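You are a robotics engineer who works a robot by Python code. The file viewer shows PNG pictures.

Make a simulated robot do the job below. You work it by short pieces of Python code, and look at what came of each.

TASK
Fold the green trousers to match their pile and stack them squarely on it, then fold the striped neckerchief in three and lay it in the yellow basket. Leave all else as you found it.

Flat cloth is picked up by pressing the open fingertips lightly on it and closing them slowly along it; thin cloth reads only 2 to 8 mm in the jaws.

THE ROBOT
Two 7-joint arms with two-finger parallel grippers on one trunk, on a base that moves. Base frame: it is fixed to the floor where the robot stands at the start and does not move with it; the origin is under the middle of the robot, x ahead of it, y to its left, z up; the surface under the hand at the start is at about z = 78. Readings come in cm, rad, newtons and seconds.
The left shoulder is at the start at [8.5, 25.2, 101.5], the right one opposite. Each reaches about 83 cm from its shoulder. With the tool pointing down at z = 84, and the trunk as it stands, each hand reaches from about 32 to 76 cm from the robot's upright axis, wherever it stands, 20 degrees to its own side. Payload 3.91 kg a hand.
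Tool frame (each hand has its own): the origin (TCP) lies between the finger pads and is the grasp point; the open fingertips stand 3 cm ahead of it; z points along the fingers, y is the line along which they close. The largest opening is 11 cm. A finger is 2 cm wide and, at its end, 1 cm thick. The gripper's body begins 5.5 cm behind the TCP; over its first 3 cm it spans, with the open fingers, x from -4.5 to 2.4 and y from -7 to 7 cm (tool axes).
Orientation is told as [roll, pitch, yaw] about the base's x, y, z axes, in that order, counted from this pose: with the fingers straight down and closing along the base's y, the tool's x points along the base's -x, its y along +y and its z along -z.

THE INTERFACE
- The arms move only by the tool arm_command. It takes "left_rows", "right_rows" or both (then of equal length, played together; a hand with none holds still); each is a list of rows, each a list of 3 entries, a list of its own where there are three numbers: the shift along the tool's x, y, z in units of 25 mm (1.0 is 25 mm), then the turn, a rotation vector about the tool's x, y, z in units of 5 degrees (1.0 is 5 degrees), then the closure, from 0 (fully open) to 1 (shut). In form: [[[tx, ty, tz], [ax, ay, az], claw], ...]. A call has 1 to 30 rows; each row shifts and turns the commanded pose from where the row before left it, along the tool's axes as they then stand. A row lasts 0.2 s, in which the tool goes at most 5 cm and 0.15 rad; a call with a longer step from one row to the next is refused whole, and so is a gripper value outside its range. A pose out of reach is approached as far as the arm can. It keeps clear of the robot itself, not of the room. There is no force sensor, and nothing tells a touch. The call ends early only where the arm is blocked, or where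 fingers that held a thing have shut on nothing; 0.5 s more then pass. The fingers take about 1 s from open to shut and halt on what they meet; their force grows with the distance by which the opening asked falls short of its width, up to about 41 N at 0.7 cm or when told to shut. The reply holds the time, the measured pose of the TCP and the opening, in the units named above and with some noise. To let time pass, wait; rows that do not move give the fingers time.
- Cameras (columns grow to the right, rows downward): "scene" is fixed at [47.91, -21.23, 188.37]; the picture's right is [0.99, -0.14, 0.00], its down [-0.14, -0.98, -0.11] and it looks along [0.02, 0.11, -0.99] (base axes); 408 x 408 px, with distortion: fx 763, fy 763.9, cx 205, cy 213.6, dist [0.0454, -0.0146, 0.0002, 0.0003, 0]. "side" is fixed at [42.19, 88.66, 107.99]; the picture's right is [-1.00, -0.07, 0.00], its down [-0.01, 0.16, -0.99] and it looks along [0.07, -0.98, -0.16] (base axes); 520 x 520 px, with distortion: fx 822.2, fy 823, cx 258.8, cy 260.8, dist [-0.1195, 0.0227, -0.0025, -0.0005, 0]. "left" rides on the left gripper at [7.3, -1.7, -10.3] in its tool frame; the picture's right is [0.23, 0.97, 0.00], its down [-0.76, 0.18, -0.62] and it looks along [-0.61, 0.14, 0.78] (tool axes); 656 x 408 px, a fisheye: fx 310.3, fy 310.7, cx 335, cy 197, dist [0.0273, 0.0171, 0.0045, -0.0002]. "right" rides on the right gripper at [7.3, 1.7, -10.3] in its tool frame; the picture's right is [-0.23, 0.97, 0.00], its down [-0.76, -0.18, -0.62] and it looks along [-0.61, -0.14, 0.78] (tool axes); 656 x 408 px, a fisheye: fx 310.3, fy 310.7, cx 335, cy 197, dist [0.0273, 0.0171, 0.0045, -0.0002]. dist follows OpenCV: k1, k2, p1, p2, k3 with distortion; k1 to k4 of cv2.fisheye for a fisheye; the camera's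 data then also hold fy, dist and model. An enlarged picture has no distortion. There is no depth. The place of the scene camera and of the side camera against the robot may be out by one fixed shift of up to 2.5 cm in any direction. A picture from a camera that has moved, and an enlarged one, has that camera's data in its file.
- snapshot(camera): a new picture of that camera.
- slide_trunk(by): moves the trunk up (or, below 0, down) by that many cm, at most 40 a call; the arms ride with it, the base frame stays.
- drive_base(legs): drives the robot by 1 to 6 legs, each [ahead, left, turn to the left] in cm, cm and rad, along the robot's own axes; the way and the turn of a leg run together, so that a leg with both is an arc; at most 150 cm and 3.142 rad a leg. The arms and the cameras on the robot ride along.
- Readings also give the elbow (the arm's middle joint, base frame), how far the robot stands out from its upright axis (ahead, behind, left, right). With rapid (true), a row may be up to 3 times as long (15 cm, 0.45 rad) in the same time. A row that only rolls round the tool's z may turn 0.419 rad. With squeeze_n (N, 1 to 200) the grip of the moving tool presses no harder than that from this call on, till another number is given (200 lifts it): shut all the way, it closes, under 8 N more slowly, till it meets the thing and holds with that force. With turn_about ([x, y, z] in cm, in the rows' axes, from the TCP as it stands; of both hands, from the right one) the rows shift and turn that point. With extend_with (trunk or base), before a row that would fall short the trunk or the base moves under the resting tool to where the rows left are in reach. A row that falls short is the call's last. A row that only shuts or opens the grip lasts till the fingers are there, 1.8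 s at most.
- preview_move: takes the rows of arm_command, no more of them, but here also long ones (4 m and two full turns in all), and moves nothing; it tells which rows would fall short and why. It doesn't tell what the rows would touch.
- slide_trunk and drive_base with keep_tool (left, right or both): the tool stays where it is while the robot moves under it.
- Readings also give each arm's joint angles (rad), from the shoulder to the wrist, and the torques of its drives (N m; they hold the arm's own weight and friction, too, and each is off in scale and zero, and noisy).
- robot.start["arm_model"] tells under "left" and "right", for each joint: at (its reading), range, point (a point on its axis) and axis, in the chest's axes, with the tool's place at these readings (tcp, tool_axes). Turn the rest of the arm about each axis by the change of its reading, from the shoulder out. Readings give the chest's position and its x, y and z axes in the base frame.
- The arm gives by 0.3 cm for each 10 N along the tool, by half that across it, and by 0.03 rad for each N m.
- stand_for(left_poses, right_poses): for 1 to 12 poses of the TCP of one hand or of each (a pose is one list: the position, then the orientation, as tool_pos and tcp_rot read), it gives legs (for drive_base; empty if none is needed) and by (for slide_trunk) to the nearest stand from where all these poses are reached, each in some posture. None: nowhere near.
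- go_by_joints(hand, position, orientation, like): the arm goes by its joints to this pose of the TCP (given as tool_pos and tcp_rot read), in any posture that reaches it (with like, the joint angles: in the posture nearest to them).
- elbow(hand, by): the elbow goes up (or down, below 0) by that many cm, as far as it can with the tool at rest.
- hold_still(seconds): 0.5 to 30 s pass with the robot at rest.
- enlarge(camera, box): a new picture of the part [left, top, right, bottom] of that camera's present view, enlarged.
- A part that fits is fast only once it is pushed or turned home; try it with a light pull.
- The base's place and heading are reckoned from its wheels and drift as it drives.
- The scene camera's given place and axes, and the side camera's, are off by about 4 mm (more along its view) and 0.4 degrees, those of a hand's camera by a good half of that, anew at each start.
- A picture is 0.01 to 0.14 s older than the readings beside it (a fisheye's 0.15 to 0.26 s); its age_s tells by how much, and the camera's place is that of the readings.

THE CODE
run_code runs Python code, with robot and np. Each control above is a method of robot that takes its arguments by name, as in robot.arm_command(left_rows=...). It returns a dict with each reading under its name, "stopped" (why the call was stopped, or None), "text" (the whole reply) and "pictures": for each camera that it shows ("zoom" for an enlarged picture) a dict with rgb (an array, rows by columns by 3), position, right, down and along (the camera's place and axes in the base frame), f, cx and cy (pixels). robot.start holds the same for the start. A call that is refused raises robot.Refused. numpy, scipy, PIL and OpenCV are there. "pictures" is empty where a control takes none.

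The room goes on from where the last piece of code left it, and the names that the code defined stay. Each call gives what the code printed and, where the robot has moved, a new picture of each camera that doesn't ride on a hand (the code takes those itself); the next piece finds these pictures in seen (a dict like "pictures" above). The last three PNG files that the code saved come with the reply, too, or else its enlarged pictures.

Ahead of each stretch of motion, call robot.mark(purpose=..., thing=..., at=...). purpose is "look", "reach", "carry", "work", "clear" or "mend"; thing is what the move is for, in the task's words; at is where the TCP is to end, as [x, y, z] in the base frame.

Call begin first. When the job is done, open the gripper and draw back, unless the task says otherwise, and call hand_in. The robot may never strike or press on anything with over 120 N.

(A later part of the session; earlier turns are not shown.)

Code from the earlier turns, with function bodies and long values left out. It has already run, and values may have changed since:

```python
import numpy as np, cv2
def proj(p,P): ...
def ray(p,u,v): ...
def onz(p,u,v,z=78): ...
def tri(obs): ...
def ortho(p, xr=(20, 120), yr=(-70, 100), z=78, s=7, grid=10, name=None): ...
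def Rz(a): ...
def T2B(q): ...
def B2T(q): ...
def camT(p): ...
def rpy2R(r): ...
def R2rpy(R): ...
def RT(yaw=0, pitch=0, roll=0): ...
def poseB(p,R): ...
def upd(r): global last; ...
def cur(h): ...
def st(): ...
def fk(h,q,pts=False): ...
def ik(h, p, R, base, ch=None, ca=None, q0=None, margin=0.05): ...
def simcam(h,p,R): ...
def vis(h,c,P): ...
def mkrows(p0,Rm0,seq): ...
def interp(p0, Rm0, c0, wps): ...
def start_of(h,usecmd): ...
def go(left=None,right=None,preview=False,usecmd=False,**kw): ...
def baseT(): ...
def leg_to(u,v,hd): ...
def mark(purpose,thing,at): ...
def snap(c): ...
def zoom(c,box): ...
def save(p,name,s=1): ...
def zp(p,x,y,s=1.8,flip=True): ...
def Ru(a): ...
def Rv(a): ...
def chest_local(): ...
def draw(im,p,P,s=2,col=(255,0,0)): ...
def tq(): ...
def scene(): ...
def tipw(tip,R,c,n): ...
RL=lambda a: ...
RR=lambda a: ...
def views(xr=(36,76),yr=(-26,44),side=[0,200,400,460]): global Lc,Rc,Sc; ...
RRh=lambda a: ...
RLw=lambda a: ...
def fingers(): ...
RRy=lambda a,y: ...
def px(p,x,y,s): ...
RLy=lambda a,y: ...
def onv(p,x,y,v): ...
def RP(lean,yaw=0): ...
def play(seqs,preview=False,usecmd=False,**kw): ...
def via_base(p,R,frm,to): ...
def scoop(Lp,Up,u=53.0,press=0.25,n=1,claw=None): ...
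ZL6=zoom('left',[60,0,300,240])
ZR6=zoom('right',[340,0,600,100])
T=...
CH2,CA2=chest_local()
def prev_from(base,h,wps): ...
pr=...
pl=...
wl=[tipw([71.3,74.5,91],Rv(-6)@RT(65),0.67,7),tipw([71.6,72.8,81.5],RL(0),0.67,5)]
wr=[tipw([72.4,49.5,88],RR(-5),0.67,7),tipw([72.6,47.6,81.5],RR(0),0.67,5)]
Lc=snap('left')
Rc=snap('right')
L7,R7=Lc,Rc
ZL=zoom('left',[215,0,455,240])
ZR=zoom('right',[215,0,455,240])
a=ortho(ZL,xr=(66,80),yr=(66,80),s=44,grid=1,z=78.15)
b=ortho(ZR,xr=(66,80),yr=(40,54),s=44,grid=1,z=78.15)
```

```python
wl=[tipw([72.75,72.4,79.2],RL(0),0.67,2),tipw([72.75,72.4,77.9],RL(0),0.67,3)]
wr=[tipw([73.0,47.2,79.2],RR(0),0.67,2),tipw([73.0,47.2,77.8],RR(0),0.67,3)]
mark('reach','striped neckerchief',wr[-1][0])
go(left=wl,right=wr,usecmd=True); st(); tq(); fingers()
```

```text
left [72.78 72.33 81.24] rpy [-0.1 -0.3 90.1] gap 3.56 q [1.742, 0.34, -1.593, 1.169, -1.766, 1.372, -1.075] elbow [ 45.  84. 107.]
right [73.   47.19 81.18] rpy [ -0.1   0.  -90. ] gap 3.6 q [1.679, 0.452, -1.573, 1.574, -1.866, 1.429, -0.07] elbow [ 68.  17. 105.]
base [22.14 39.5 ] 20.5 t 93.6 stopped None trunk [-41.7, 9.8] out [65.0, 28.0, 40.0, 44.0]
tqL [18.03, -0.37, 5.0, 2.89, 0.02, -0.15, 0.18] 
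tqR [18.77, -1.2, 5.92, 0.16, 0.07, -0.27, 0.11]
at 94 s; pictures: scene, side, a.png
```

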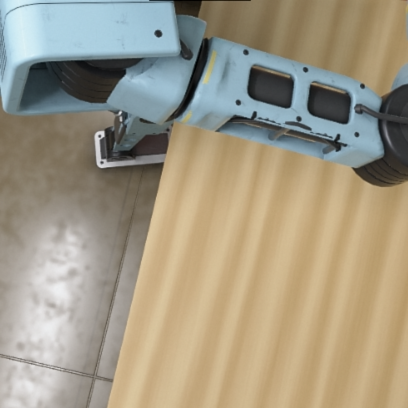

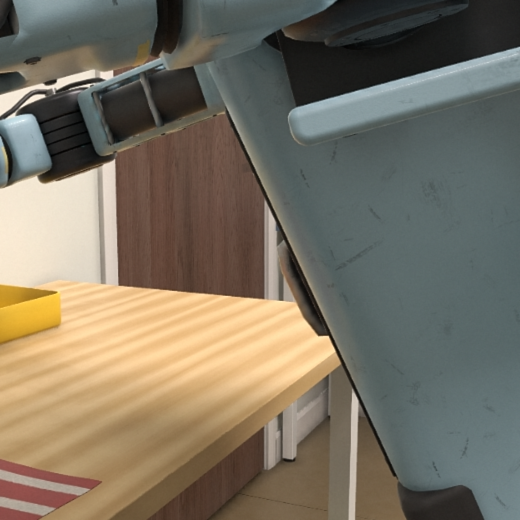

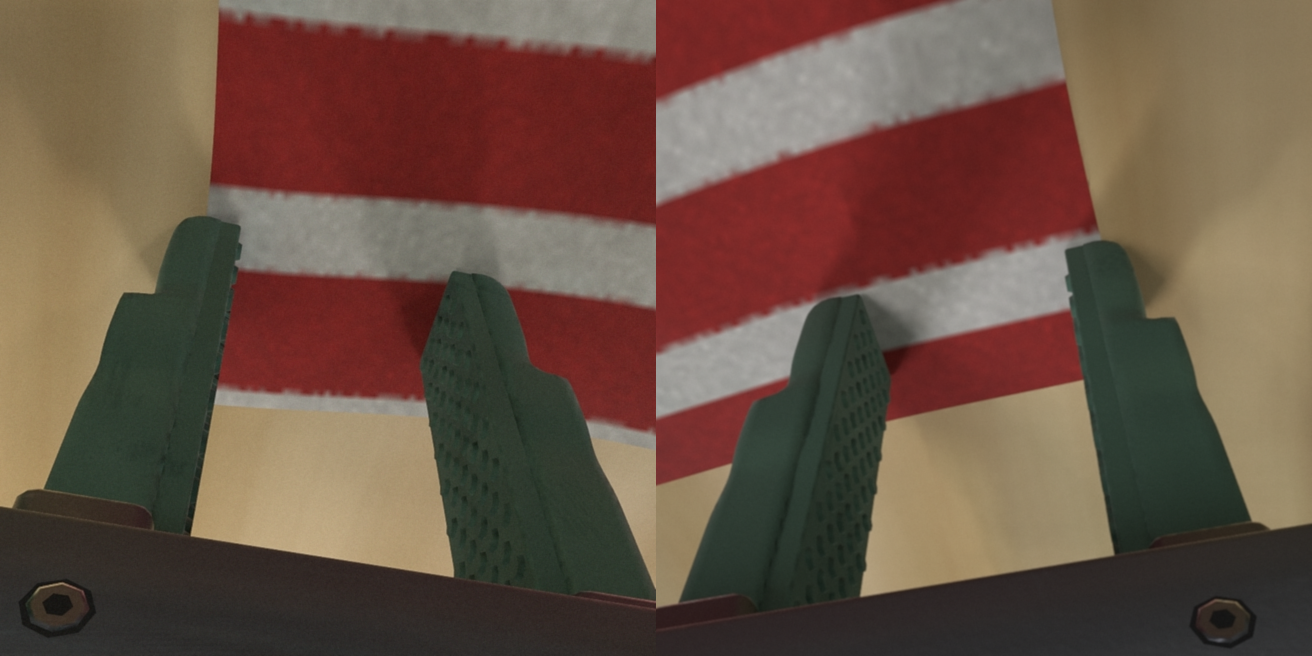

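```python
wl=[tipw([72.05,72.4,77.98],RL(0),1,7)]
wr=[tipw([72.3,47.2,77.92],RR(0),1,7)]
mark('reach','striped neckerchief',wr[-1][0])
go(left=wl,right=wr,usecmd=True); st(); fingers()
Lc=snap('left'); Rc=snap('right'); save(np.vstack([Lc['rgb'],Rc['rgb']]),'b.png',1.4)
```

```text
left [72.2  72.35 81.24] rpy [-0.3  0.  90.1] gap 0.19 q [1.74, 0.365, -1.593, 1.213, -1.77, 1.37, -1.058] elbow [ 45.  85. 107.]
right [72.31 47.23 81.19] rpy [ -0.1   0.  -90. ] gap 0.22 q [1.677, 0.456, -1.574, 1.602, -1.873, 1.433, -0.045] elbow [ 68.  17. 105.]
base [22.14 39.5 ] 20.5 t 95.2 stopped None trunk [-41.7, 9.8] out [65.0, 28.0, 41.0, 44.0]
at 95 s; pictures: scene, side, a.png, b.png
```

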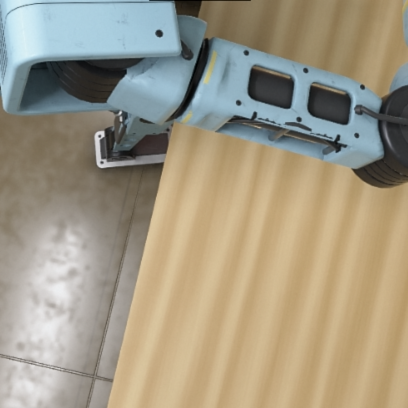

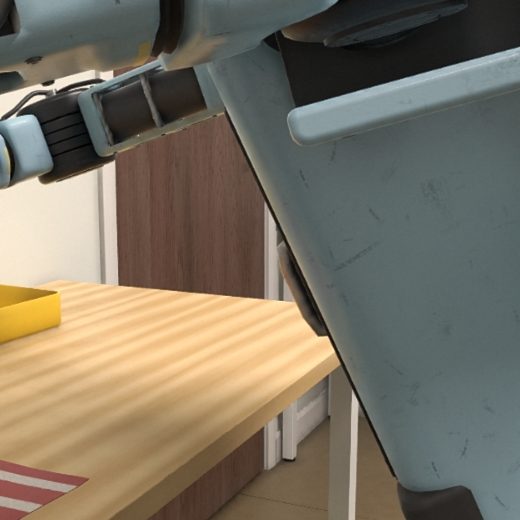

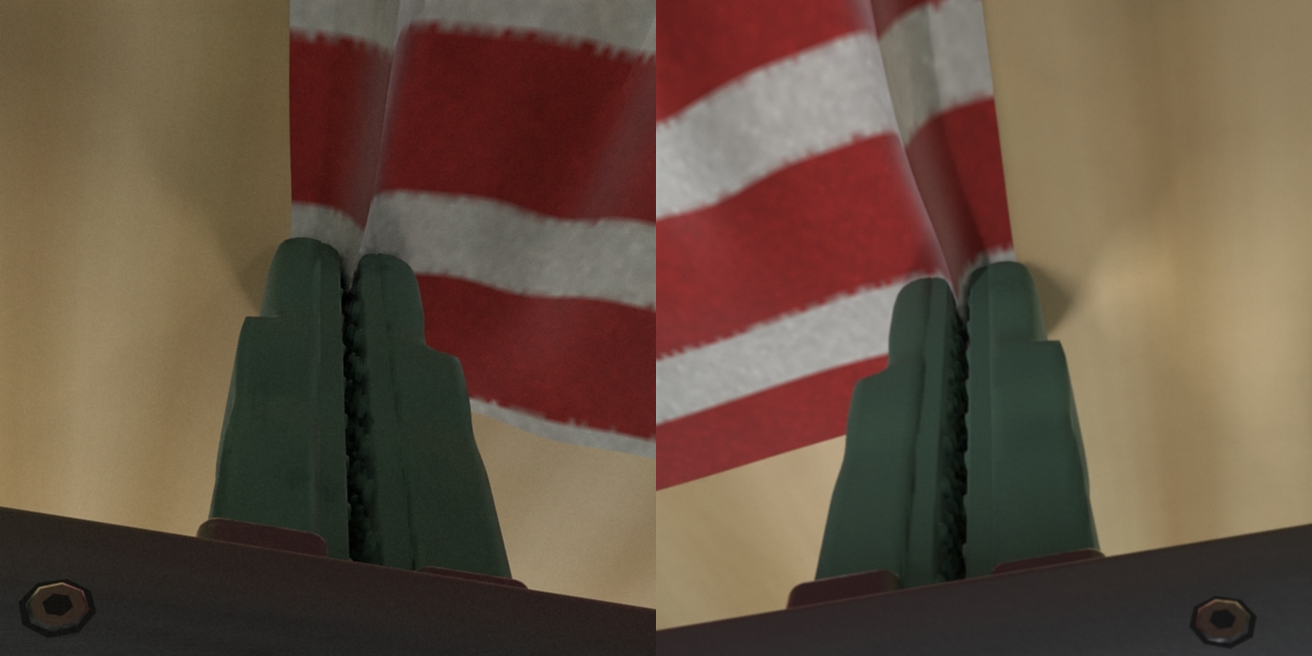

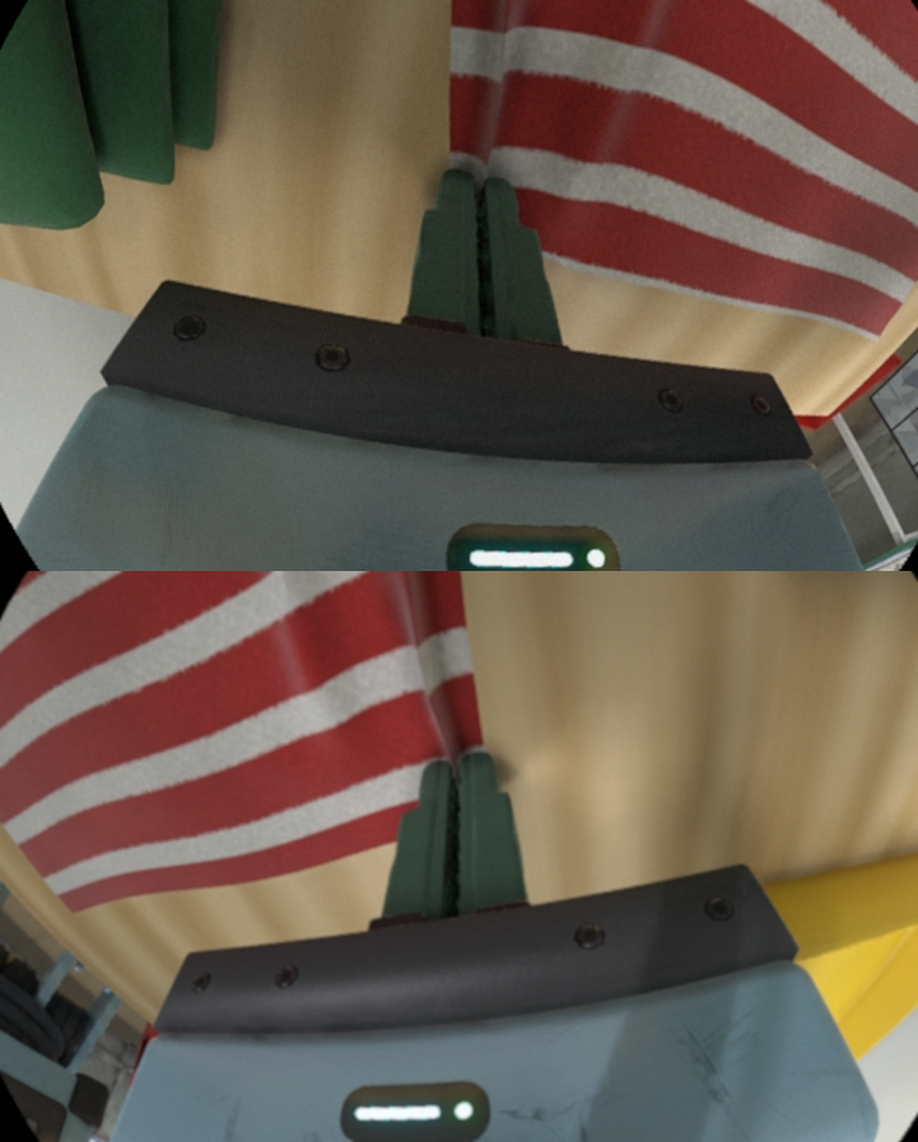

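```python
a=ortho(Lc,xr=(38,82),yr=(60,84),s=20,grid=2,z=78.15); b=ortho(Rc,xr=(38,82),yr=(36,60),s=20,grid=2,z=78.15); save(np.hstack([a,b]),'a.png')
print(onz(Lc,879/1.4,338/1.4,78.15),onz(Rc,75/1.4,(911-571)/1.4,78.15))
print(onz(L7,857/1.4,291/1.4,78.15),onz(R7,94/1.4,(882-571)/1.4,78.15))
print('table edge',onz(L7,806/1.4,370/1.4,78.05))
```

```text
[44.94356297 74.29356525 78.15      ] [46.49919684 44.8037252  78.15      ]
[44.62654227 73.64708222 78.15      ] [45.31373329 44.72590536 78.15      ]
table edge [42.35399114 81.57110558 78.05      ]
at 95 s; pictures: a.png
```

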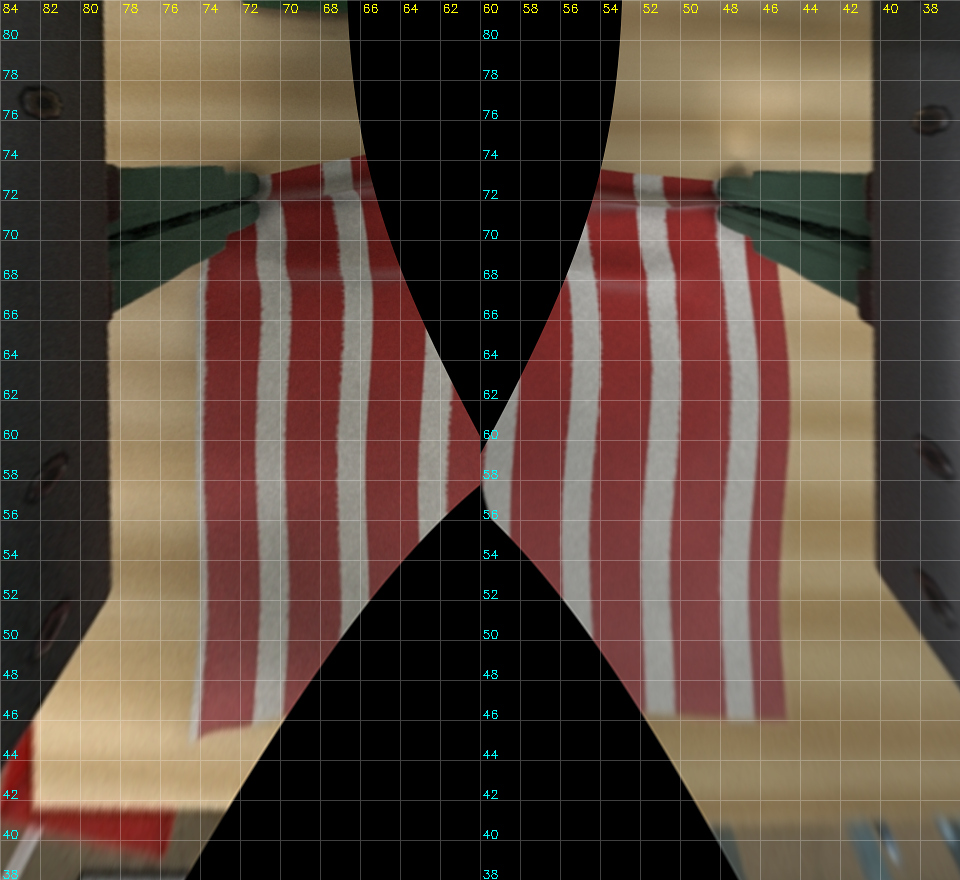

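```python
wl=[tipw([70.7,72.5,81.6],RL(-4),1,3),tipw([66.7,72.6,83.3],RL(-16),1,3),tipw([63.5,72.6,81.5],RL(-30),1,3),tipw([61.2,72.6,79.4],RL(-38),1,3)]
wr=[tipw([70.9,47.1,81.6],RR(-4),1,3),tipw([67.0,47.0,83.3],RR(-16),1,3),tipw([63.9,47.0,81.5],RR(-30),1,3),tipw([61.6,47.0,79.4],RR(-38),1,3)]
mark('work','striped neckerchief',wr[-1][0])
go(left=wl,right=wr,usecmd=True); st()
def nviews(xr=(38,82)):
    global Lc,Rc
    Lc=snap('left'); Rc=snap('right'); save(np.vstack([Lc['rgb'],Rc['rgb']]),'b.png',1.6)
    a=ortho(Lc,xr=xr,yr=(56,84),s=20,grid=2,z=78.4); b=ortho(Rc,xr=xr,yr=(36,64),s=20,grid=2,z=78.4); save(np.hstack([a,b]),'a.png')
nviews()
```

```text
left [59.34 72.52 81.84] rpy [-37.8   0.   89.8] gap 0.19 q [1.527, 0.927, -1.66, 2.171, -2.709, 1.03, -0.379] elbow [ 28.  95. 105.]
right [59.76 47.02 81.79] rpy [ 37.8   0.  -89.9] gap 0.22 q [1.756, 0.216, -1.997, 2.128, -2.499, 1.805, 0.819] elbow [ 68.  25. 106.]
base [22.14 39.5 ] 20.5 t 98.1 stopped None trunk [-41.7, 9.8] out [50.0, 28.0, 56.0, 37.0]
at 98 s; pictures: scene, side, b.png, a.png
```

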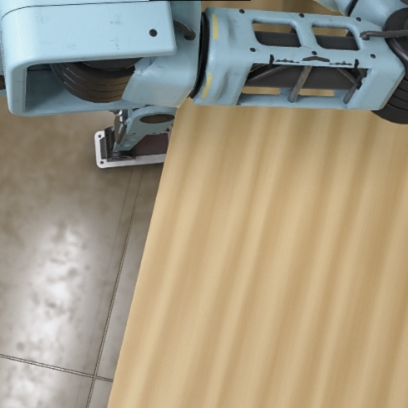

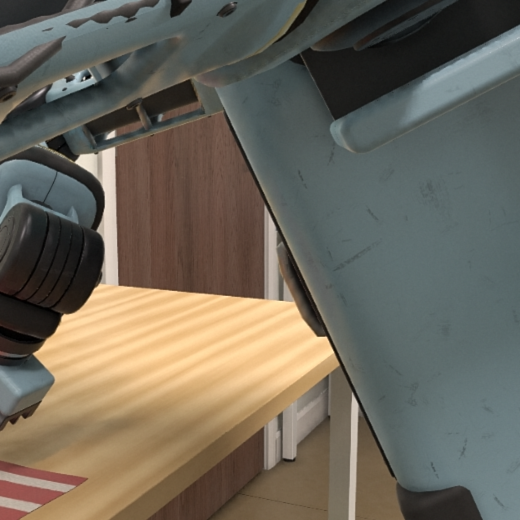

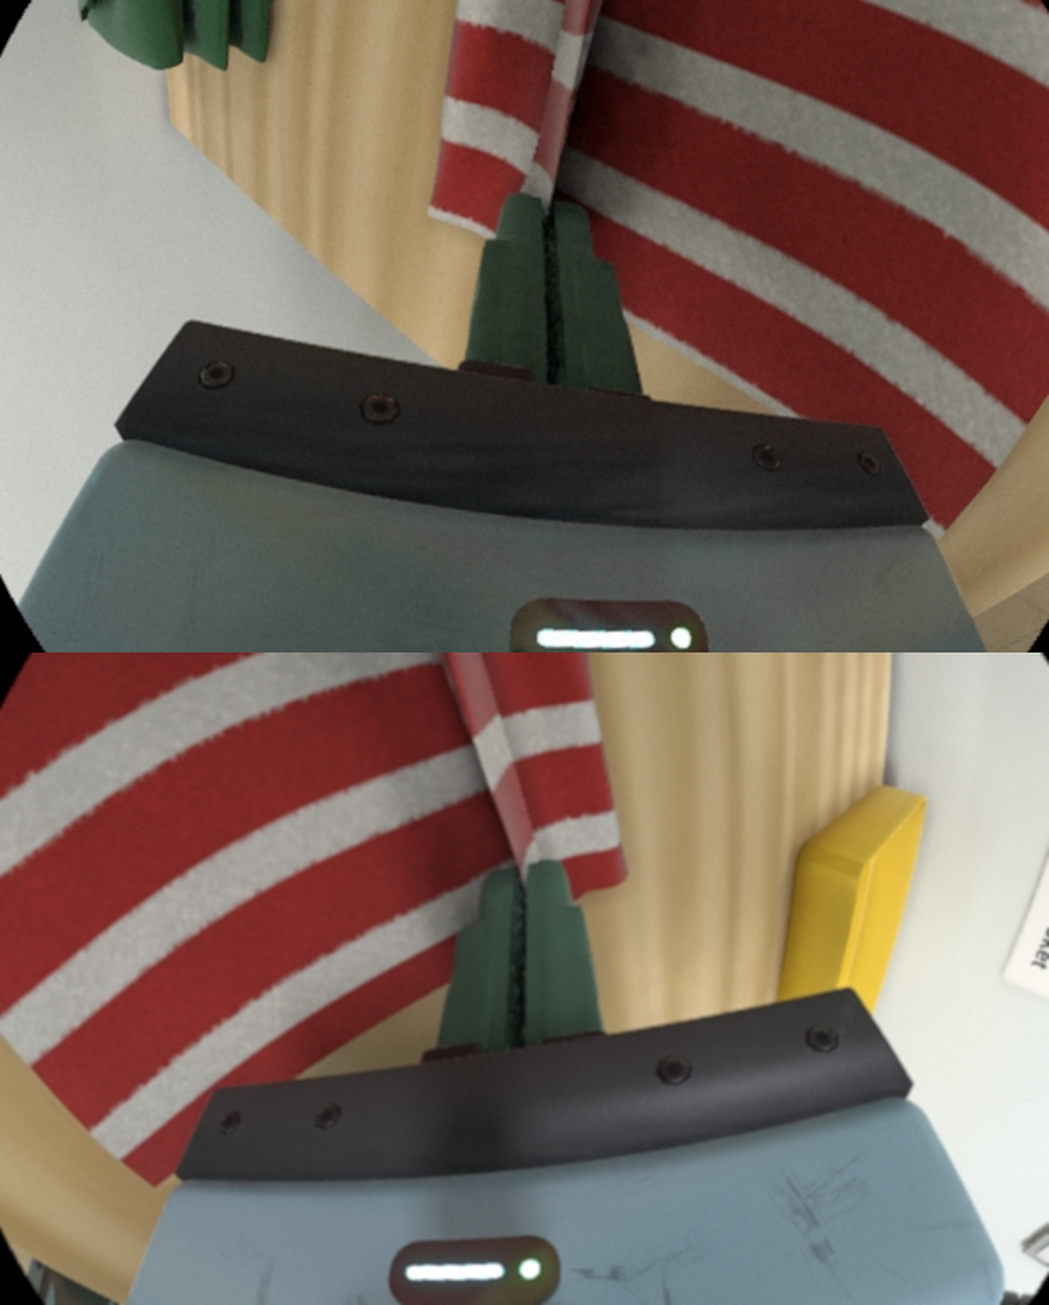

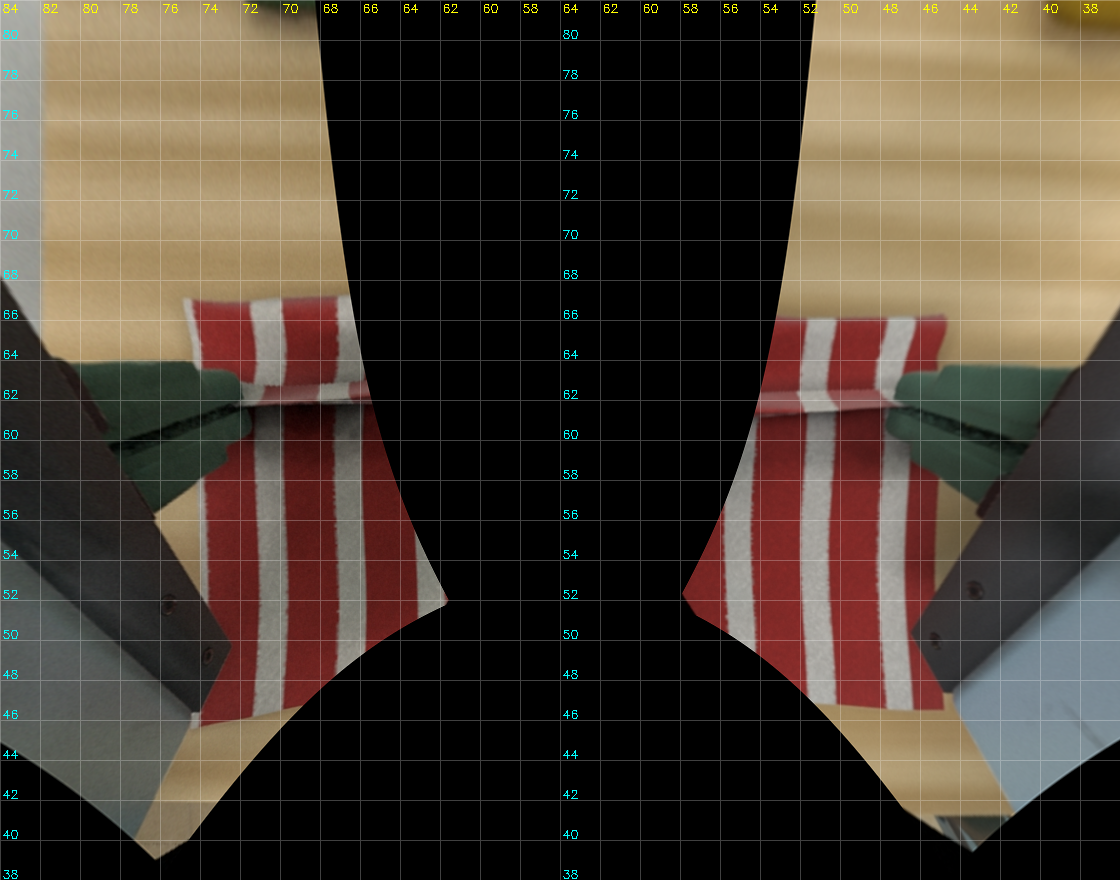

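```python
wl=[tipw([61.0,72.6,79.9],RL(-35),0.8,3),tipw([58.3,72.6,79.5],RL(-22),0.8,3),tipw([55.3,72.6,79.3],RL(-10),0.78,3),tipw([51.5,72.5,81.8],RL(-3),0.67,3),tipw([48,72.4,81.5],RL(0),0.67,3)]
wr=[tipw([61.4,47.0,79.9],RR(-35),0.8,3),tipw([58.6,47.0,79.5],RR(-22),0.8,3),tipw([55.5,47.0,79.3],RR(-10),0.78,3),tipw([52,47.0,81.8],RR(-3),0.67,3),tipw([48.8,47.0,81.5],RR(0),0.67,3)]
mark('clear','striped neckerchief',wr[2][0])
go(left=wl,right=wr,usecmd=True); st(); nviews()
```

```text
left [47.97 72.39 84.51] rpy [-0.1  0.2 89.9] gap 3.63 q [1.723, 0.956, -1.679, 2.274, -1.92, 1.417, -0.578] elbow [ 29.  96. 109.]
right [48.77 46.96 84.6 ] rpy [ -0.2  -0.2 -89.9] gap 3.66 q [1.724, 0.284, -1.752, 2.225, -1.941, 1.534, 0.757] elbow [ 68.  23. 106.]
base [22.14 39.5 ] 20.5 t 101.6 stopped None trunk [-41.7, 9.8] out [45.0, 28.0, 57.0, 39.0]
at 102 s; pictures: scene, side, b.png, a.png
```

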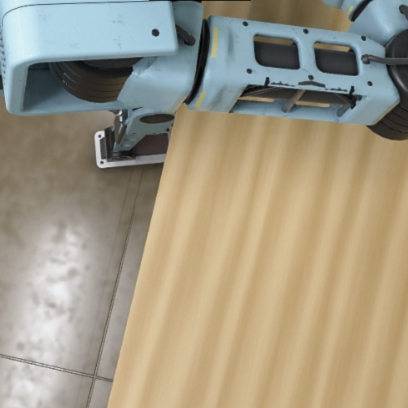

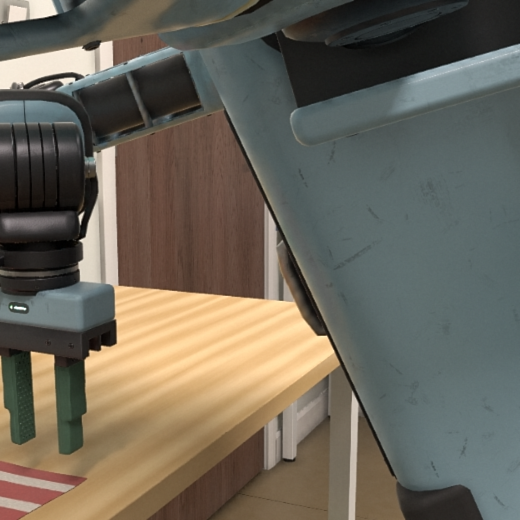

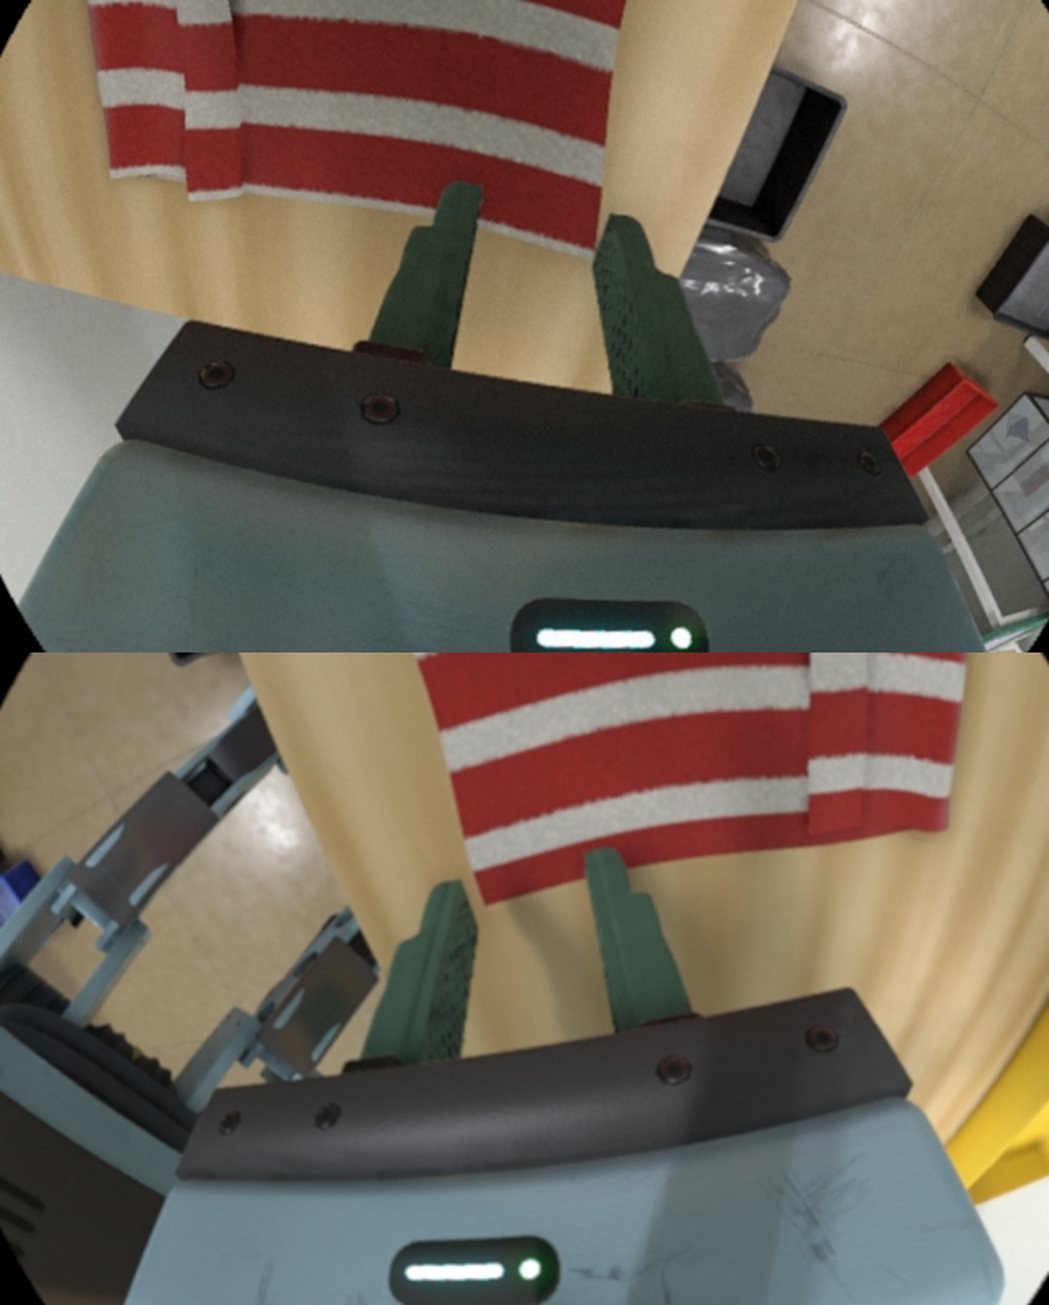

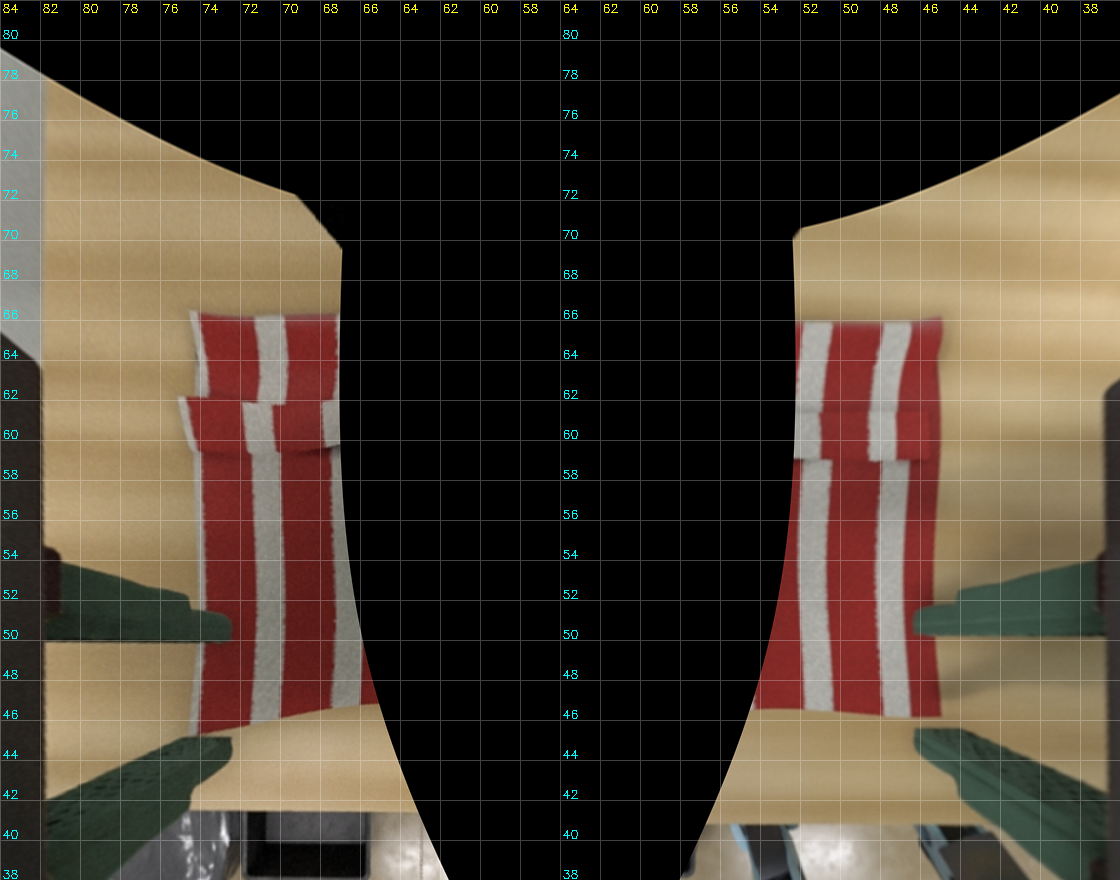

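```python
ZLn=zoom('left',[50,0,210,140]); ZRn=zoom('right',[460,0,620,130])
save(ZLn,'a.png',1.6); save(ZRn,'b.png',1.6)
a=ortho(ZLn,xr=(52,70),yr=(60,78),s=34,grid=1,z=78.4); b=ortho(ZRn,xr=(52,70),yr=(42,60),s=34,grid=1,z=78.4); save(np.hstack([a,b]),'c.png')
```

```text
at 102 s; pictures: a.png, b.png, c.png
```

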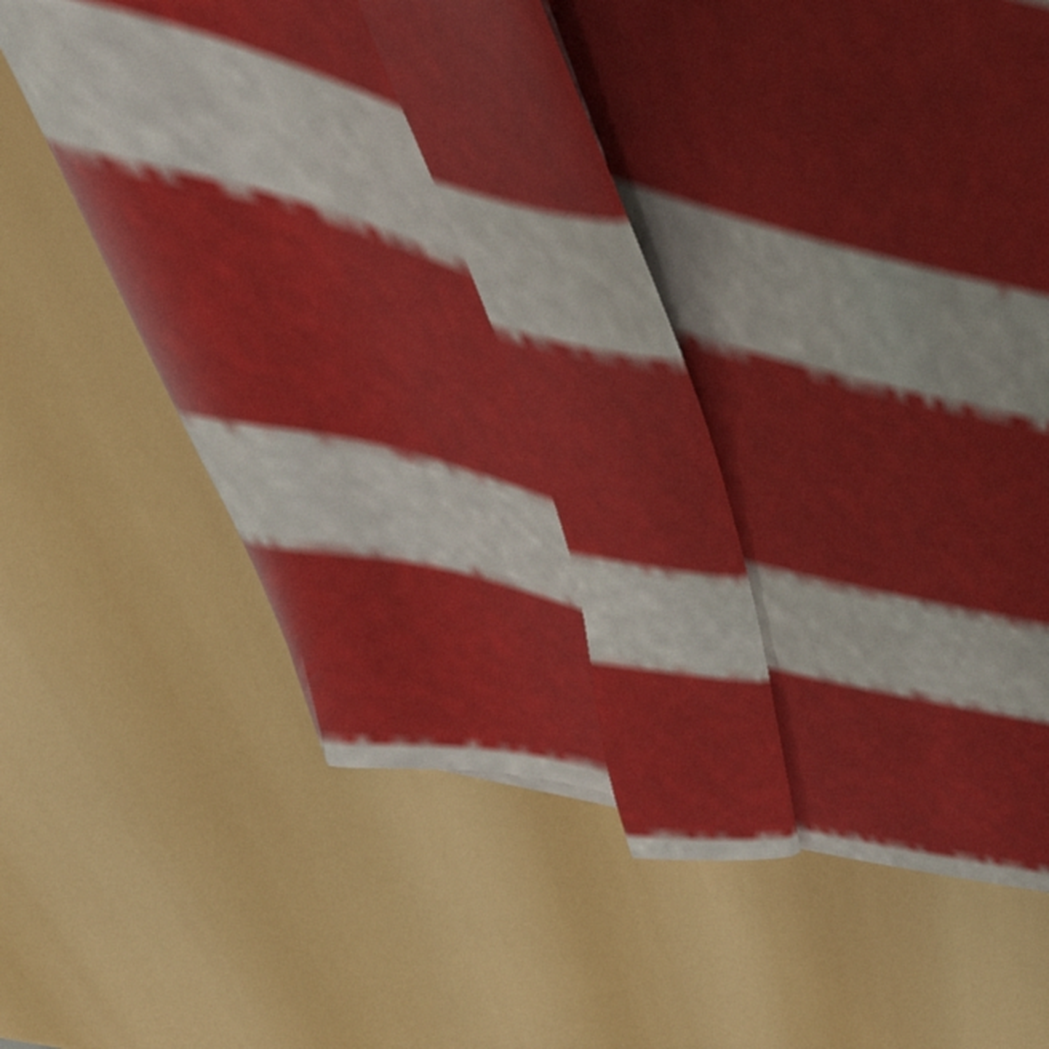

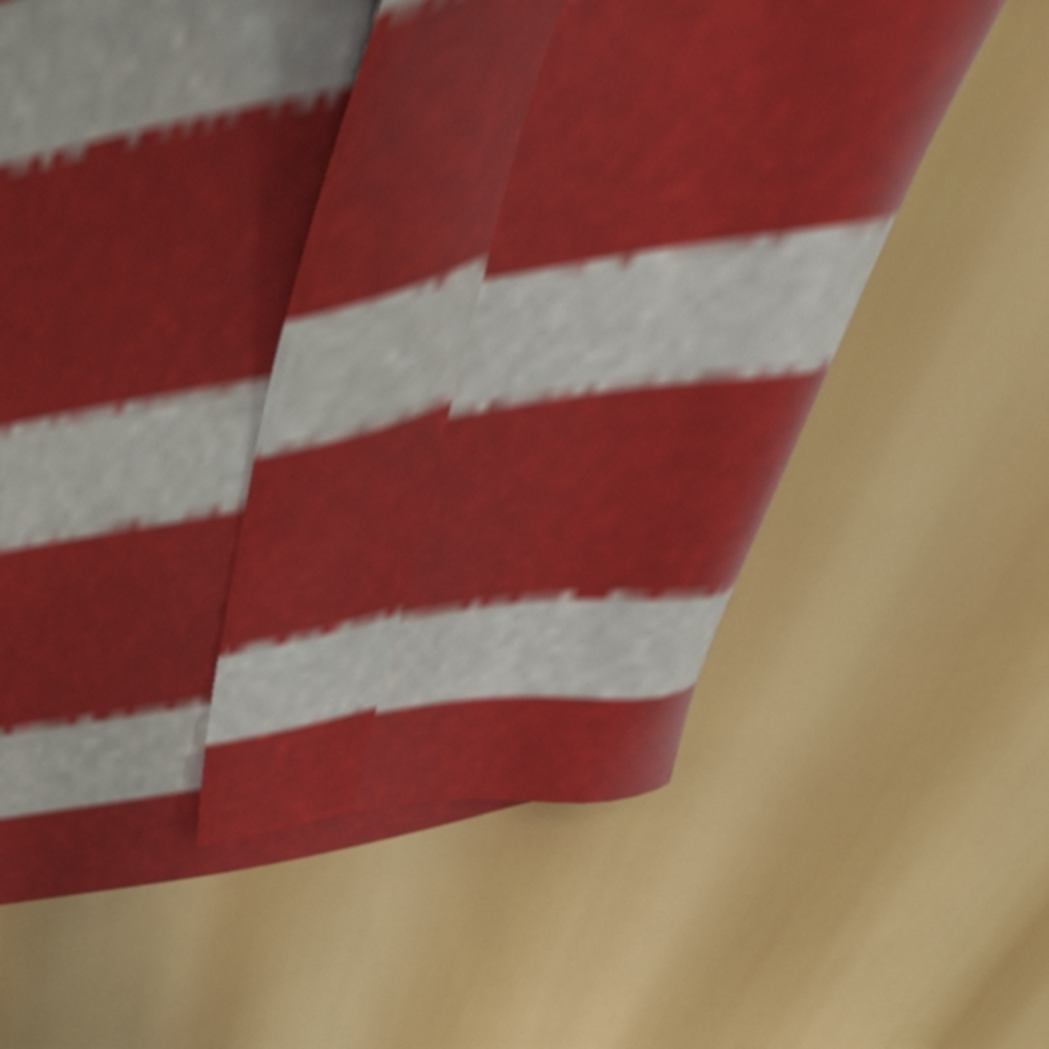

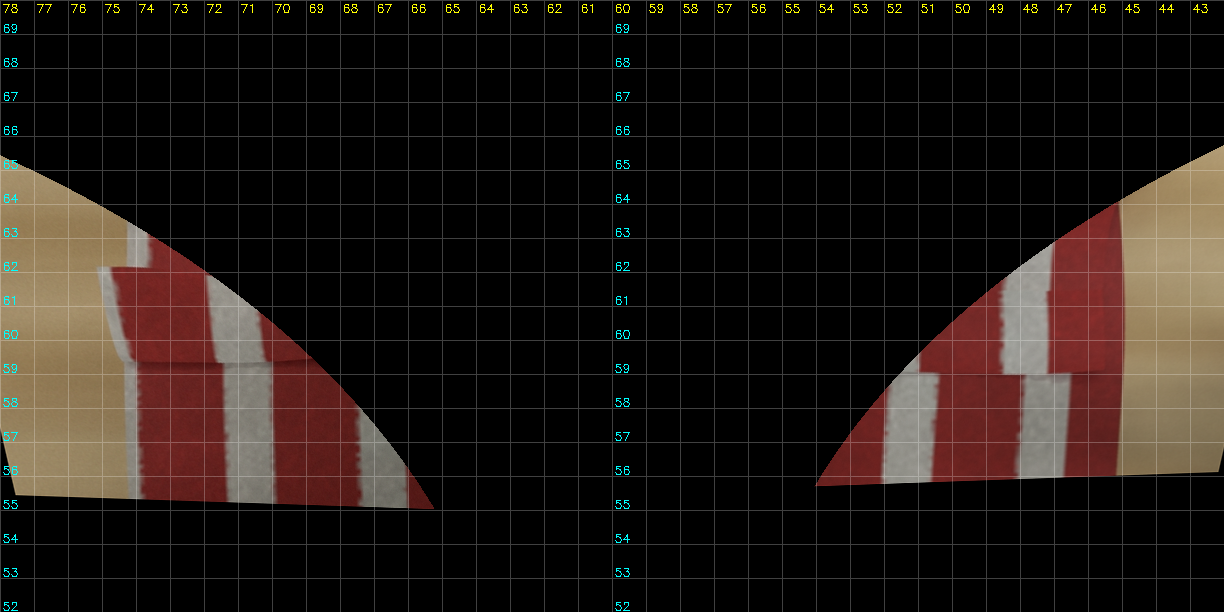

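```python
c6=1-6/11
wl=[tipw([56.5,72.3,82],RL(6),c6,4),tipw([59.45,72.3,80.3],RL(8),c6,3),tipw([59.45,72.3,78.65],RL(8),c6,3)]
wr=[tipw([56.5,47.3,82],RR(6),c6,4),tipw([59.2,47.3,80.3],RR(8),c6,3),tipw([59.2,47.3,78.6],RR(8),c6,3)]
mark('mend','striped neckerchief',wr[-1][0])
go(left=wl,right=wr,usecmd=True); st(); tq(); print(np.round(wl[-1][0],2),np.round(wr[-1][0],2))
ZL=zoom('left',[170,0,400,230]); ZR=zoom('right',[270,0,500,230]); save(np.hstack([ZL['rgb'],ZR['rgb']]),'a.png')
```

```text
left [59.88 72.21 81.79] rpy [ 7.6  0.2 90.1] gap 6.01 q [1.723, 0.621, -1.634, 1.7, -1.74, 1.473, -0.829] elbow [ 39.  91. 107.]
right [59.6  47.22 81.76] rpy [ -7.8  -0.2 -89.9] gap 5.95 q [1.714, 0.443, -1.703, 1.911, -1.777, 1.388, 0.274] elbow [ 68.  18. 106.]
base [22.14 39.5 ] 20.5 t 104.0 stopped None trunk [-41.7, 9.8] out [55.0, 28.0, 49.0, 43.0]
tqL [15.84, 0.75, 6.25, 3.64, -0.02, -0.16, 0.17] 
tqR [18.52, -1.35, 6.86, 0.55, 0.1, -0.13, 0.18]
[59.87 72.3  81.62] [59.62 47.3  81.57]
at 104 s; pictures: scene, side, a.png
```

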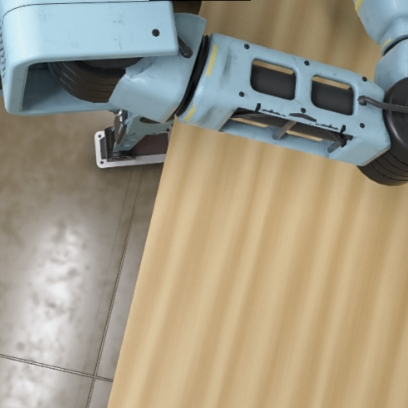

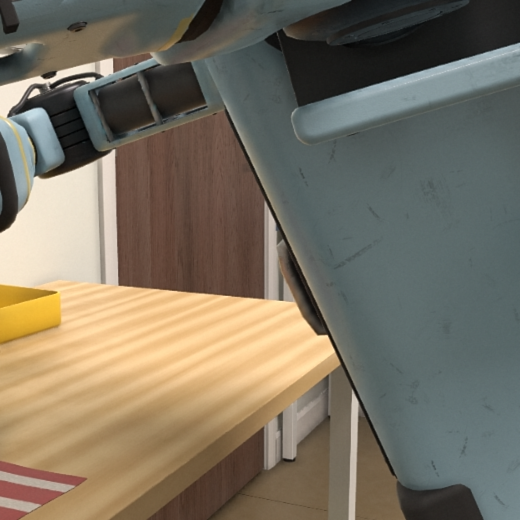

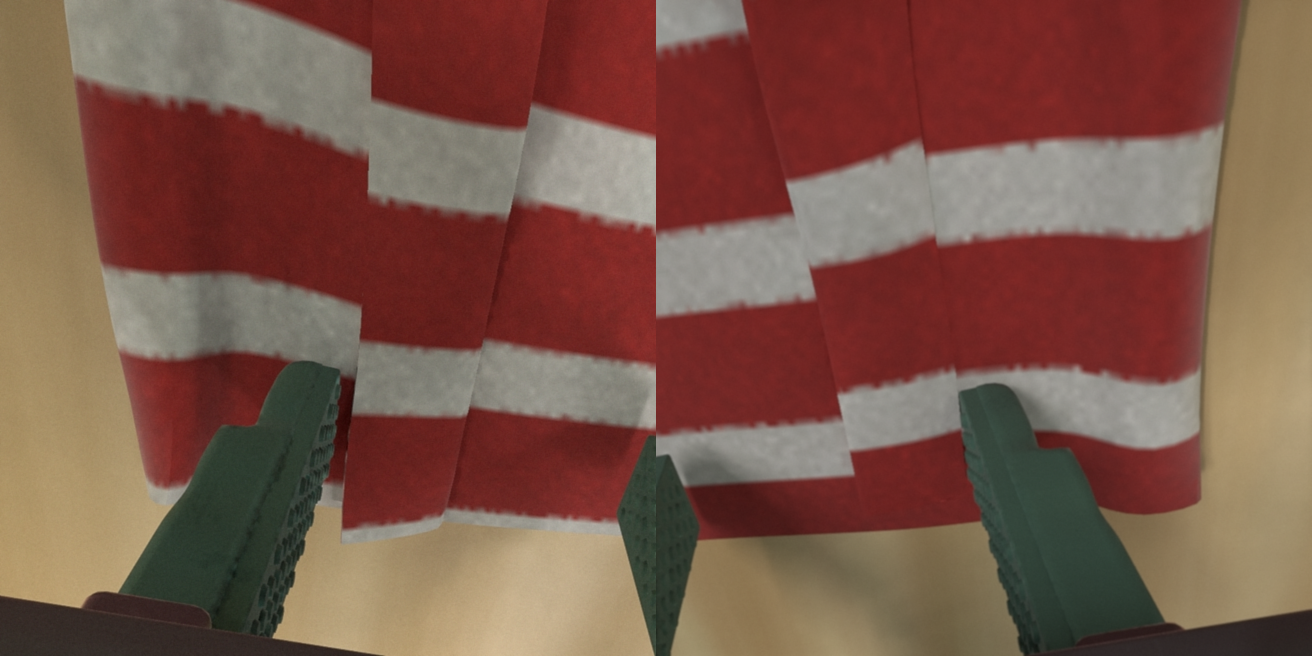

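```python
save(zoom('right',[355,105,415,165]),'c.png',1)
wl=[tipw([59.6,72.3,78.92],RL(8),c6,2),tipw([56.5,72.3,78.95],RL(8),c6,5),tipw([52.2,72.3,78.95],RL(8),c6,5),tipw([49.5,72.3,81.3],RL(3),0.65,3)]
wr=[tipw([59.6,47.3,78.89],RR(8),c6,2),tipw([56.3,47.3,78.92],RR(8),c6,5),tipw([52.0,47.3,78.92],RR(8),c6,5),tipw([49.5,47.2,81.3],RR(3),0.65,3)]
mark('mend','striped neckerchief',wr[2][0])
go(left=wl,right=wr,usecmd=True); st(); nviews()
```

```text
left [49.63 72.22 84.33] rpy [ 2.9  0.2 90.2] gap 3.81 q [1.73, 0.895, -1.663, 2.183, -1.852, 1.447, -0.611] elbow [ 31.  96. 109.]
right [49.7  47.14 84.34] rpy [ -3.    0.1 -90. ] gap 3.81 q [1.705, 0.319, -1.724, 2.19, -1.909, 1.504, 0.684] elbow [ 68.  22. 105.]
base [22.14 39.5 ] 20.5 t 107.4 stopped None trunk [-41.7, 9.8] out [44.0, 28.0, 56.0, 39.0]
at 107 s; pictures: scene, side, c.png, b.png, a.png
```

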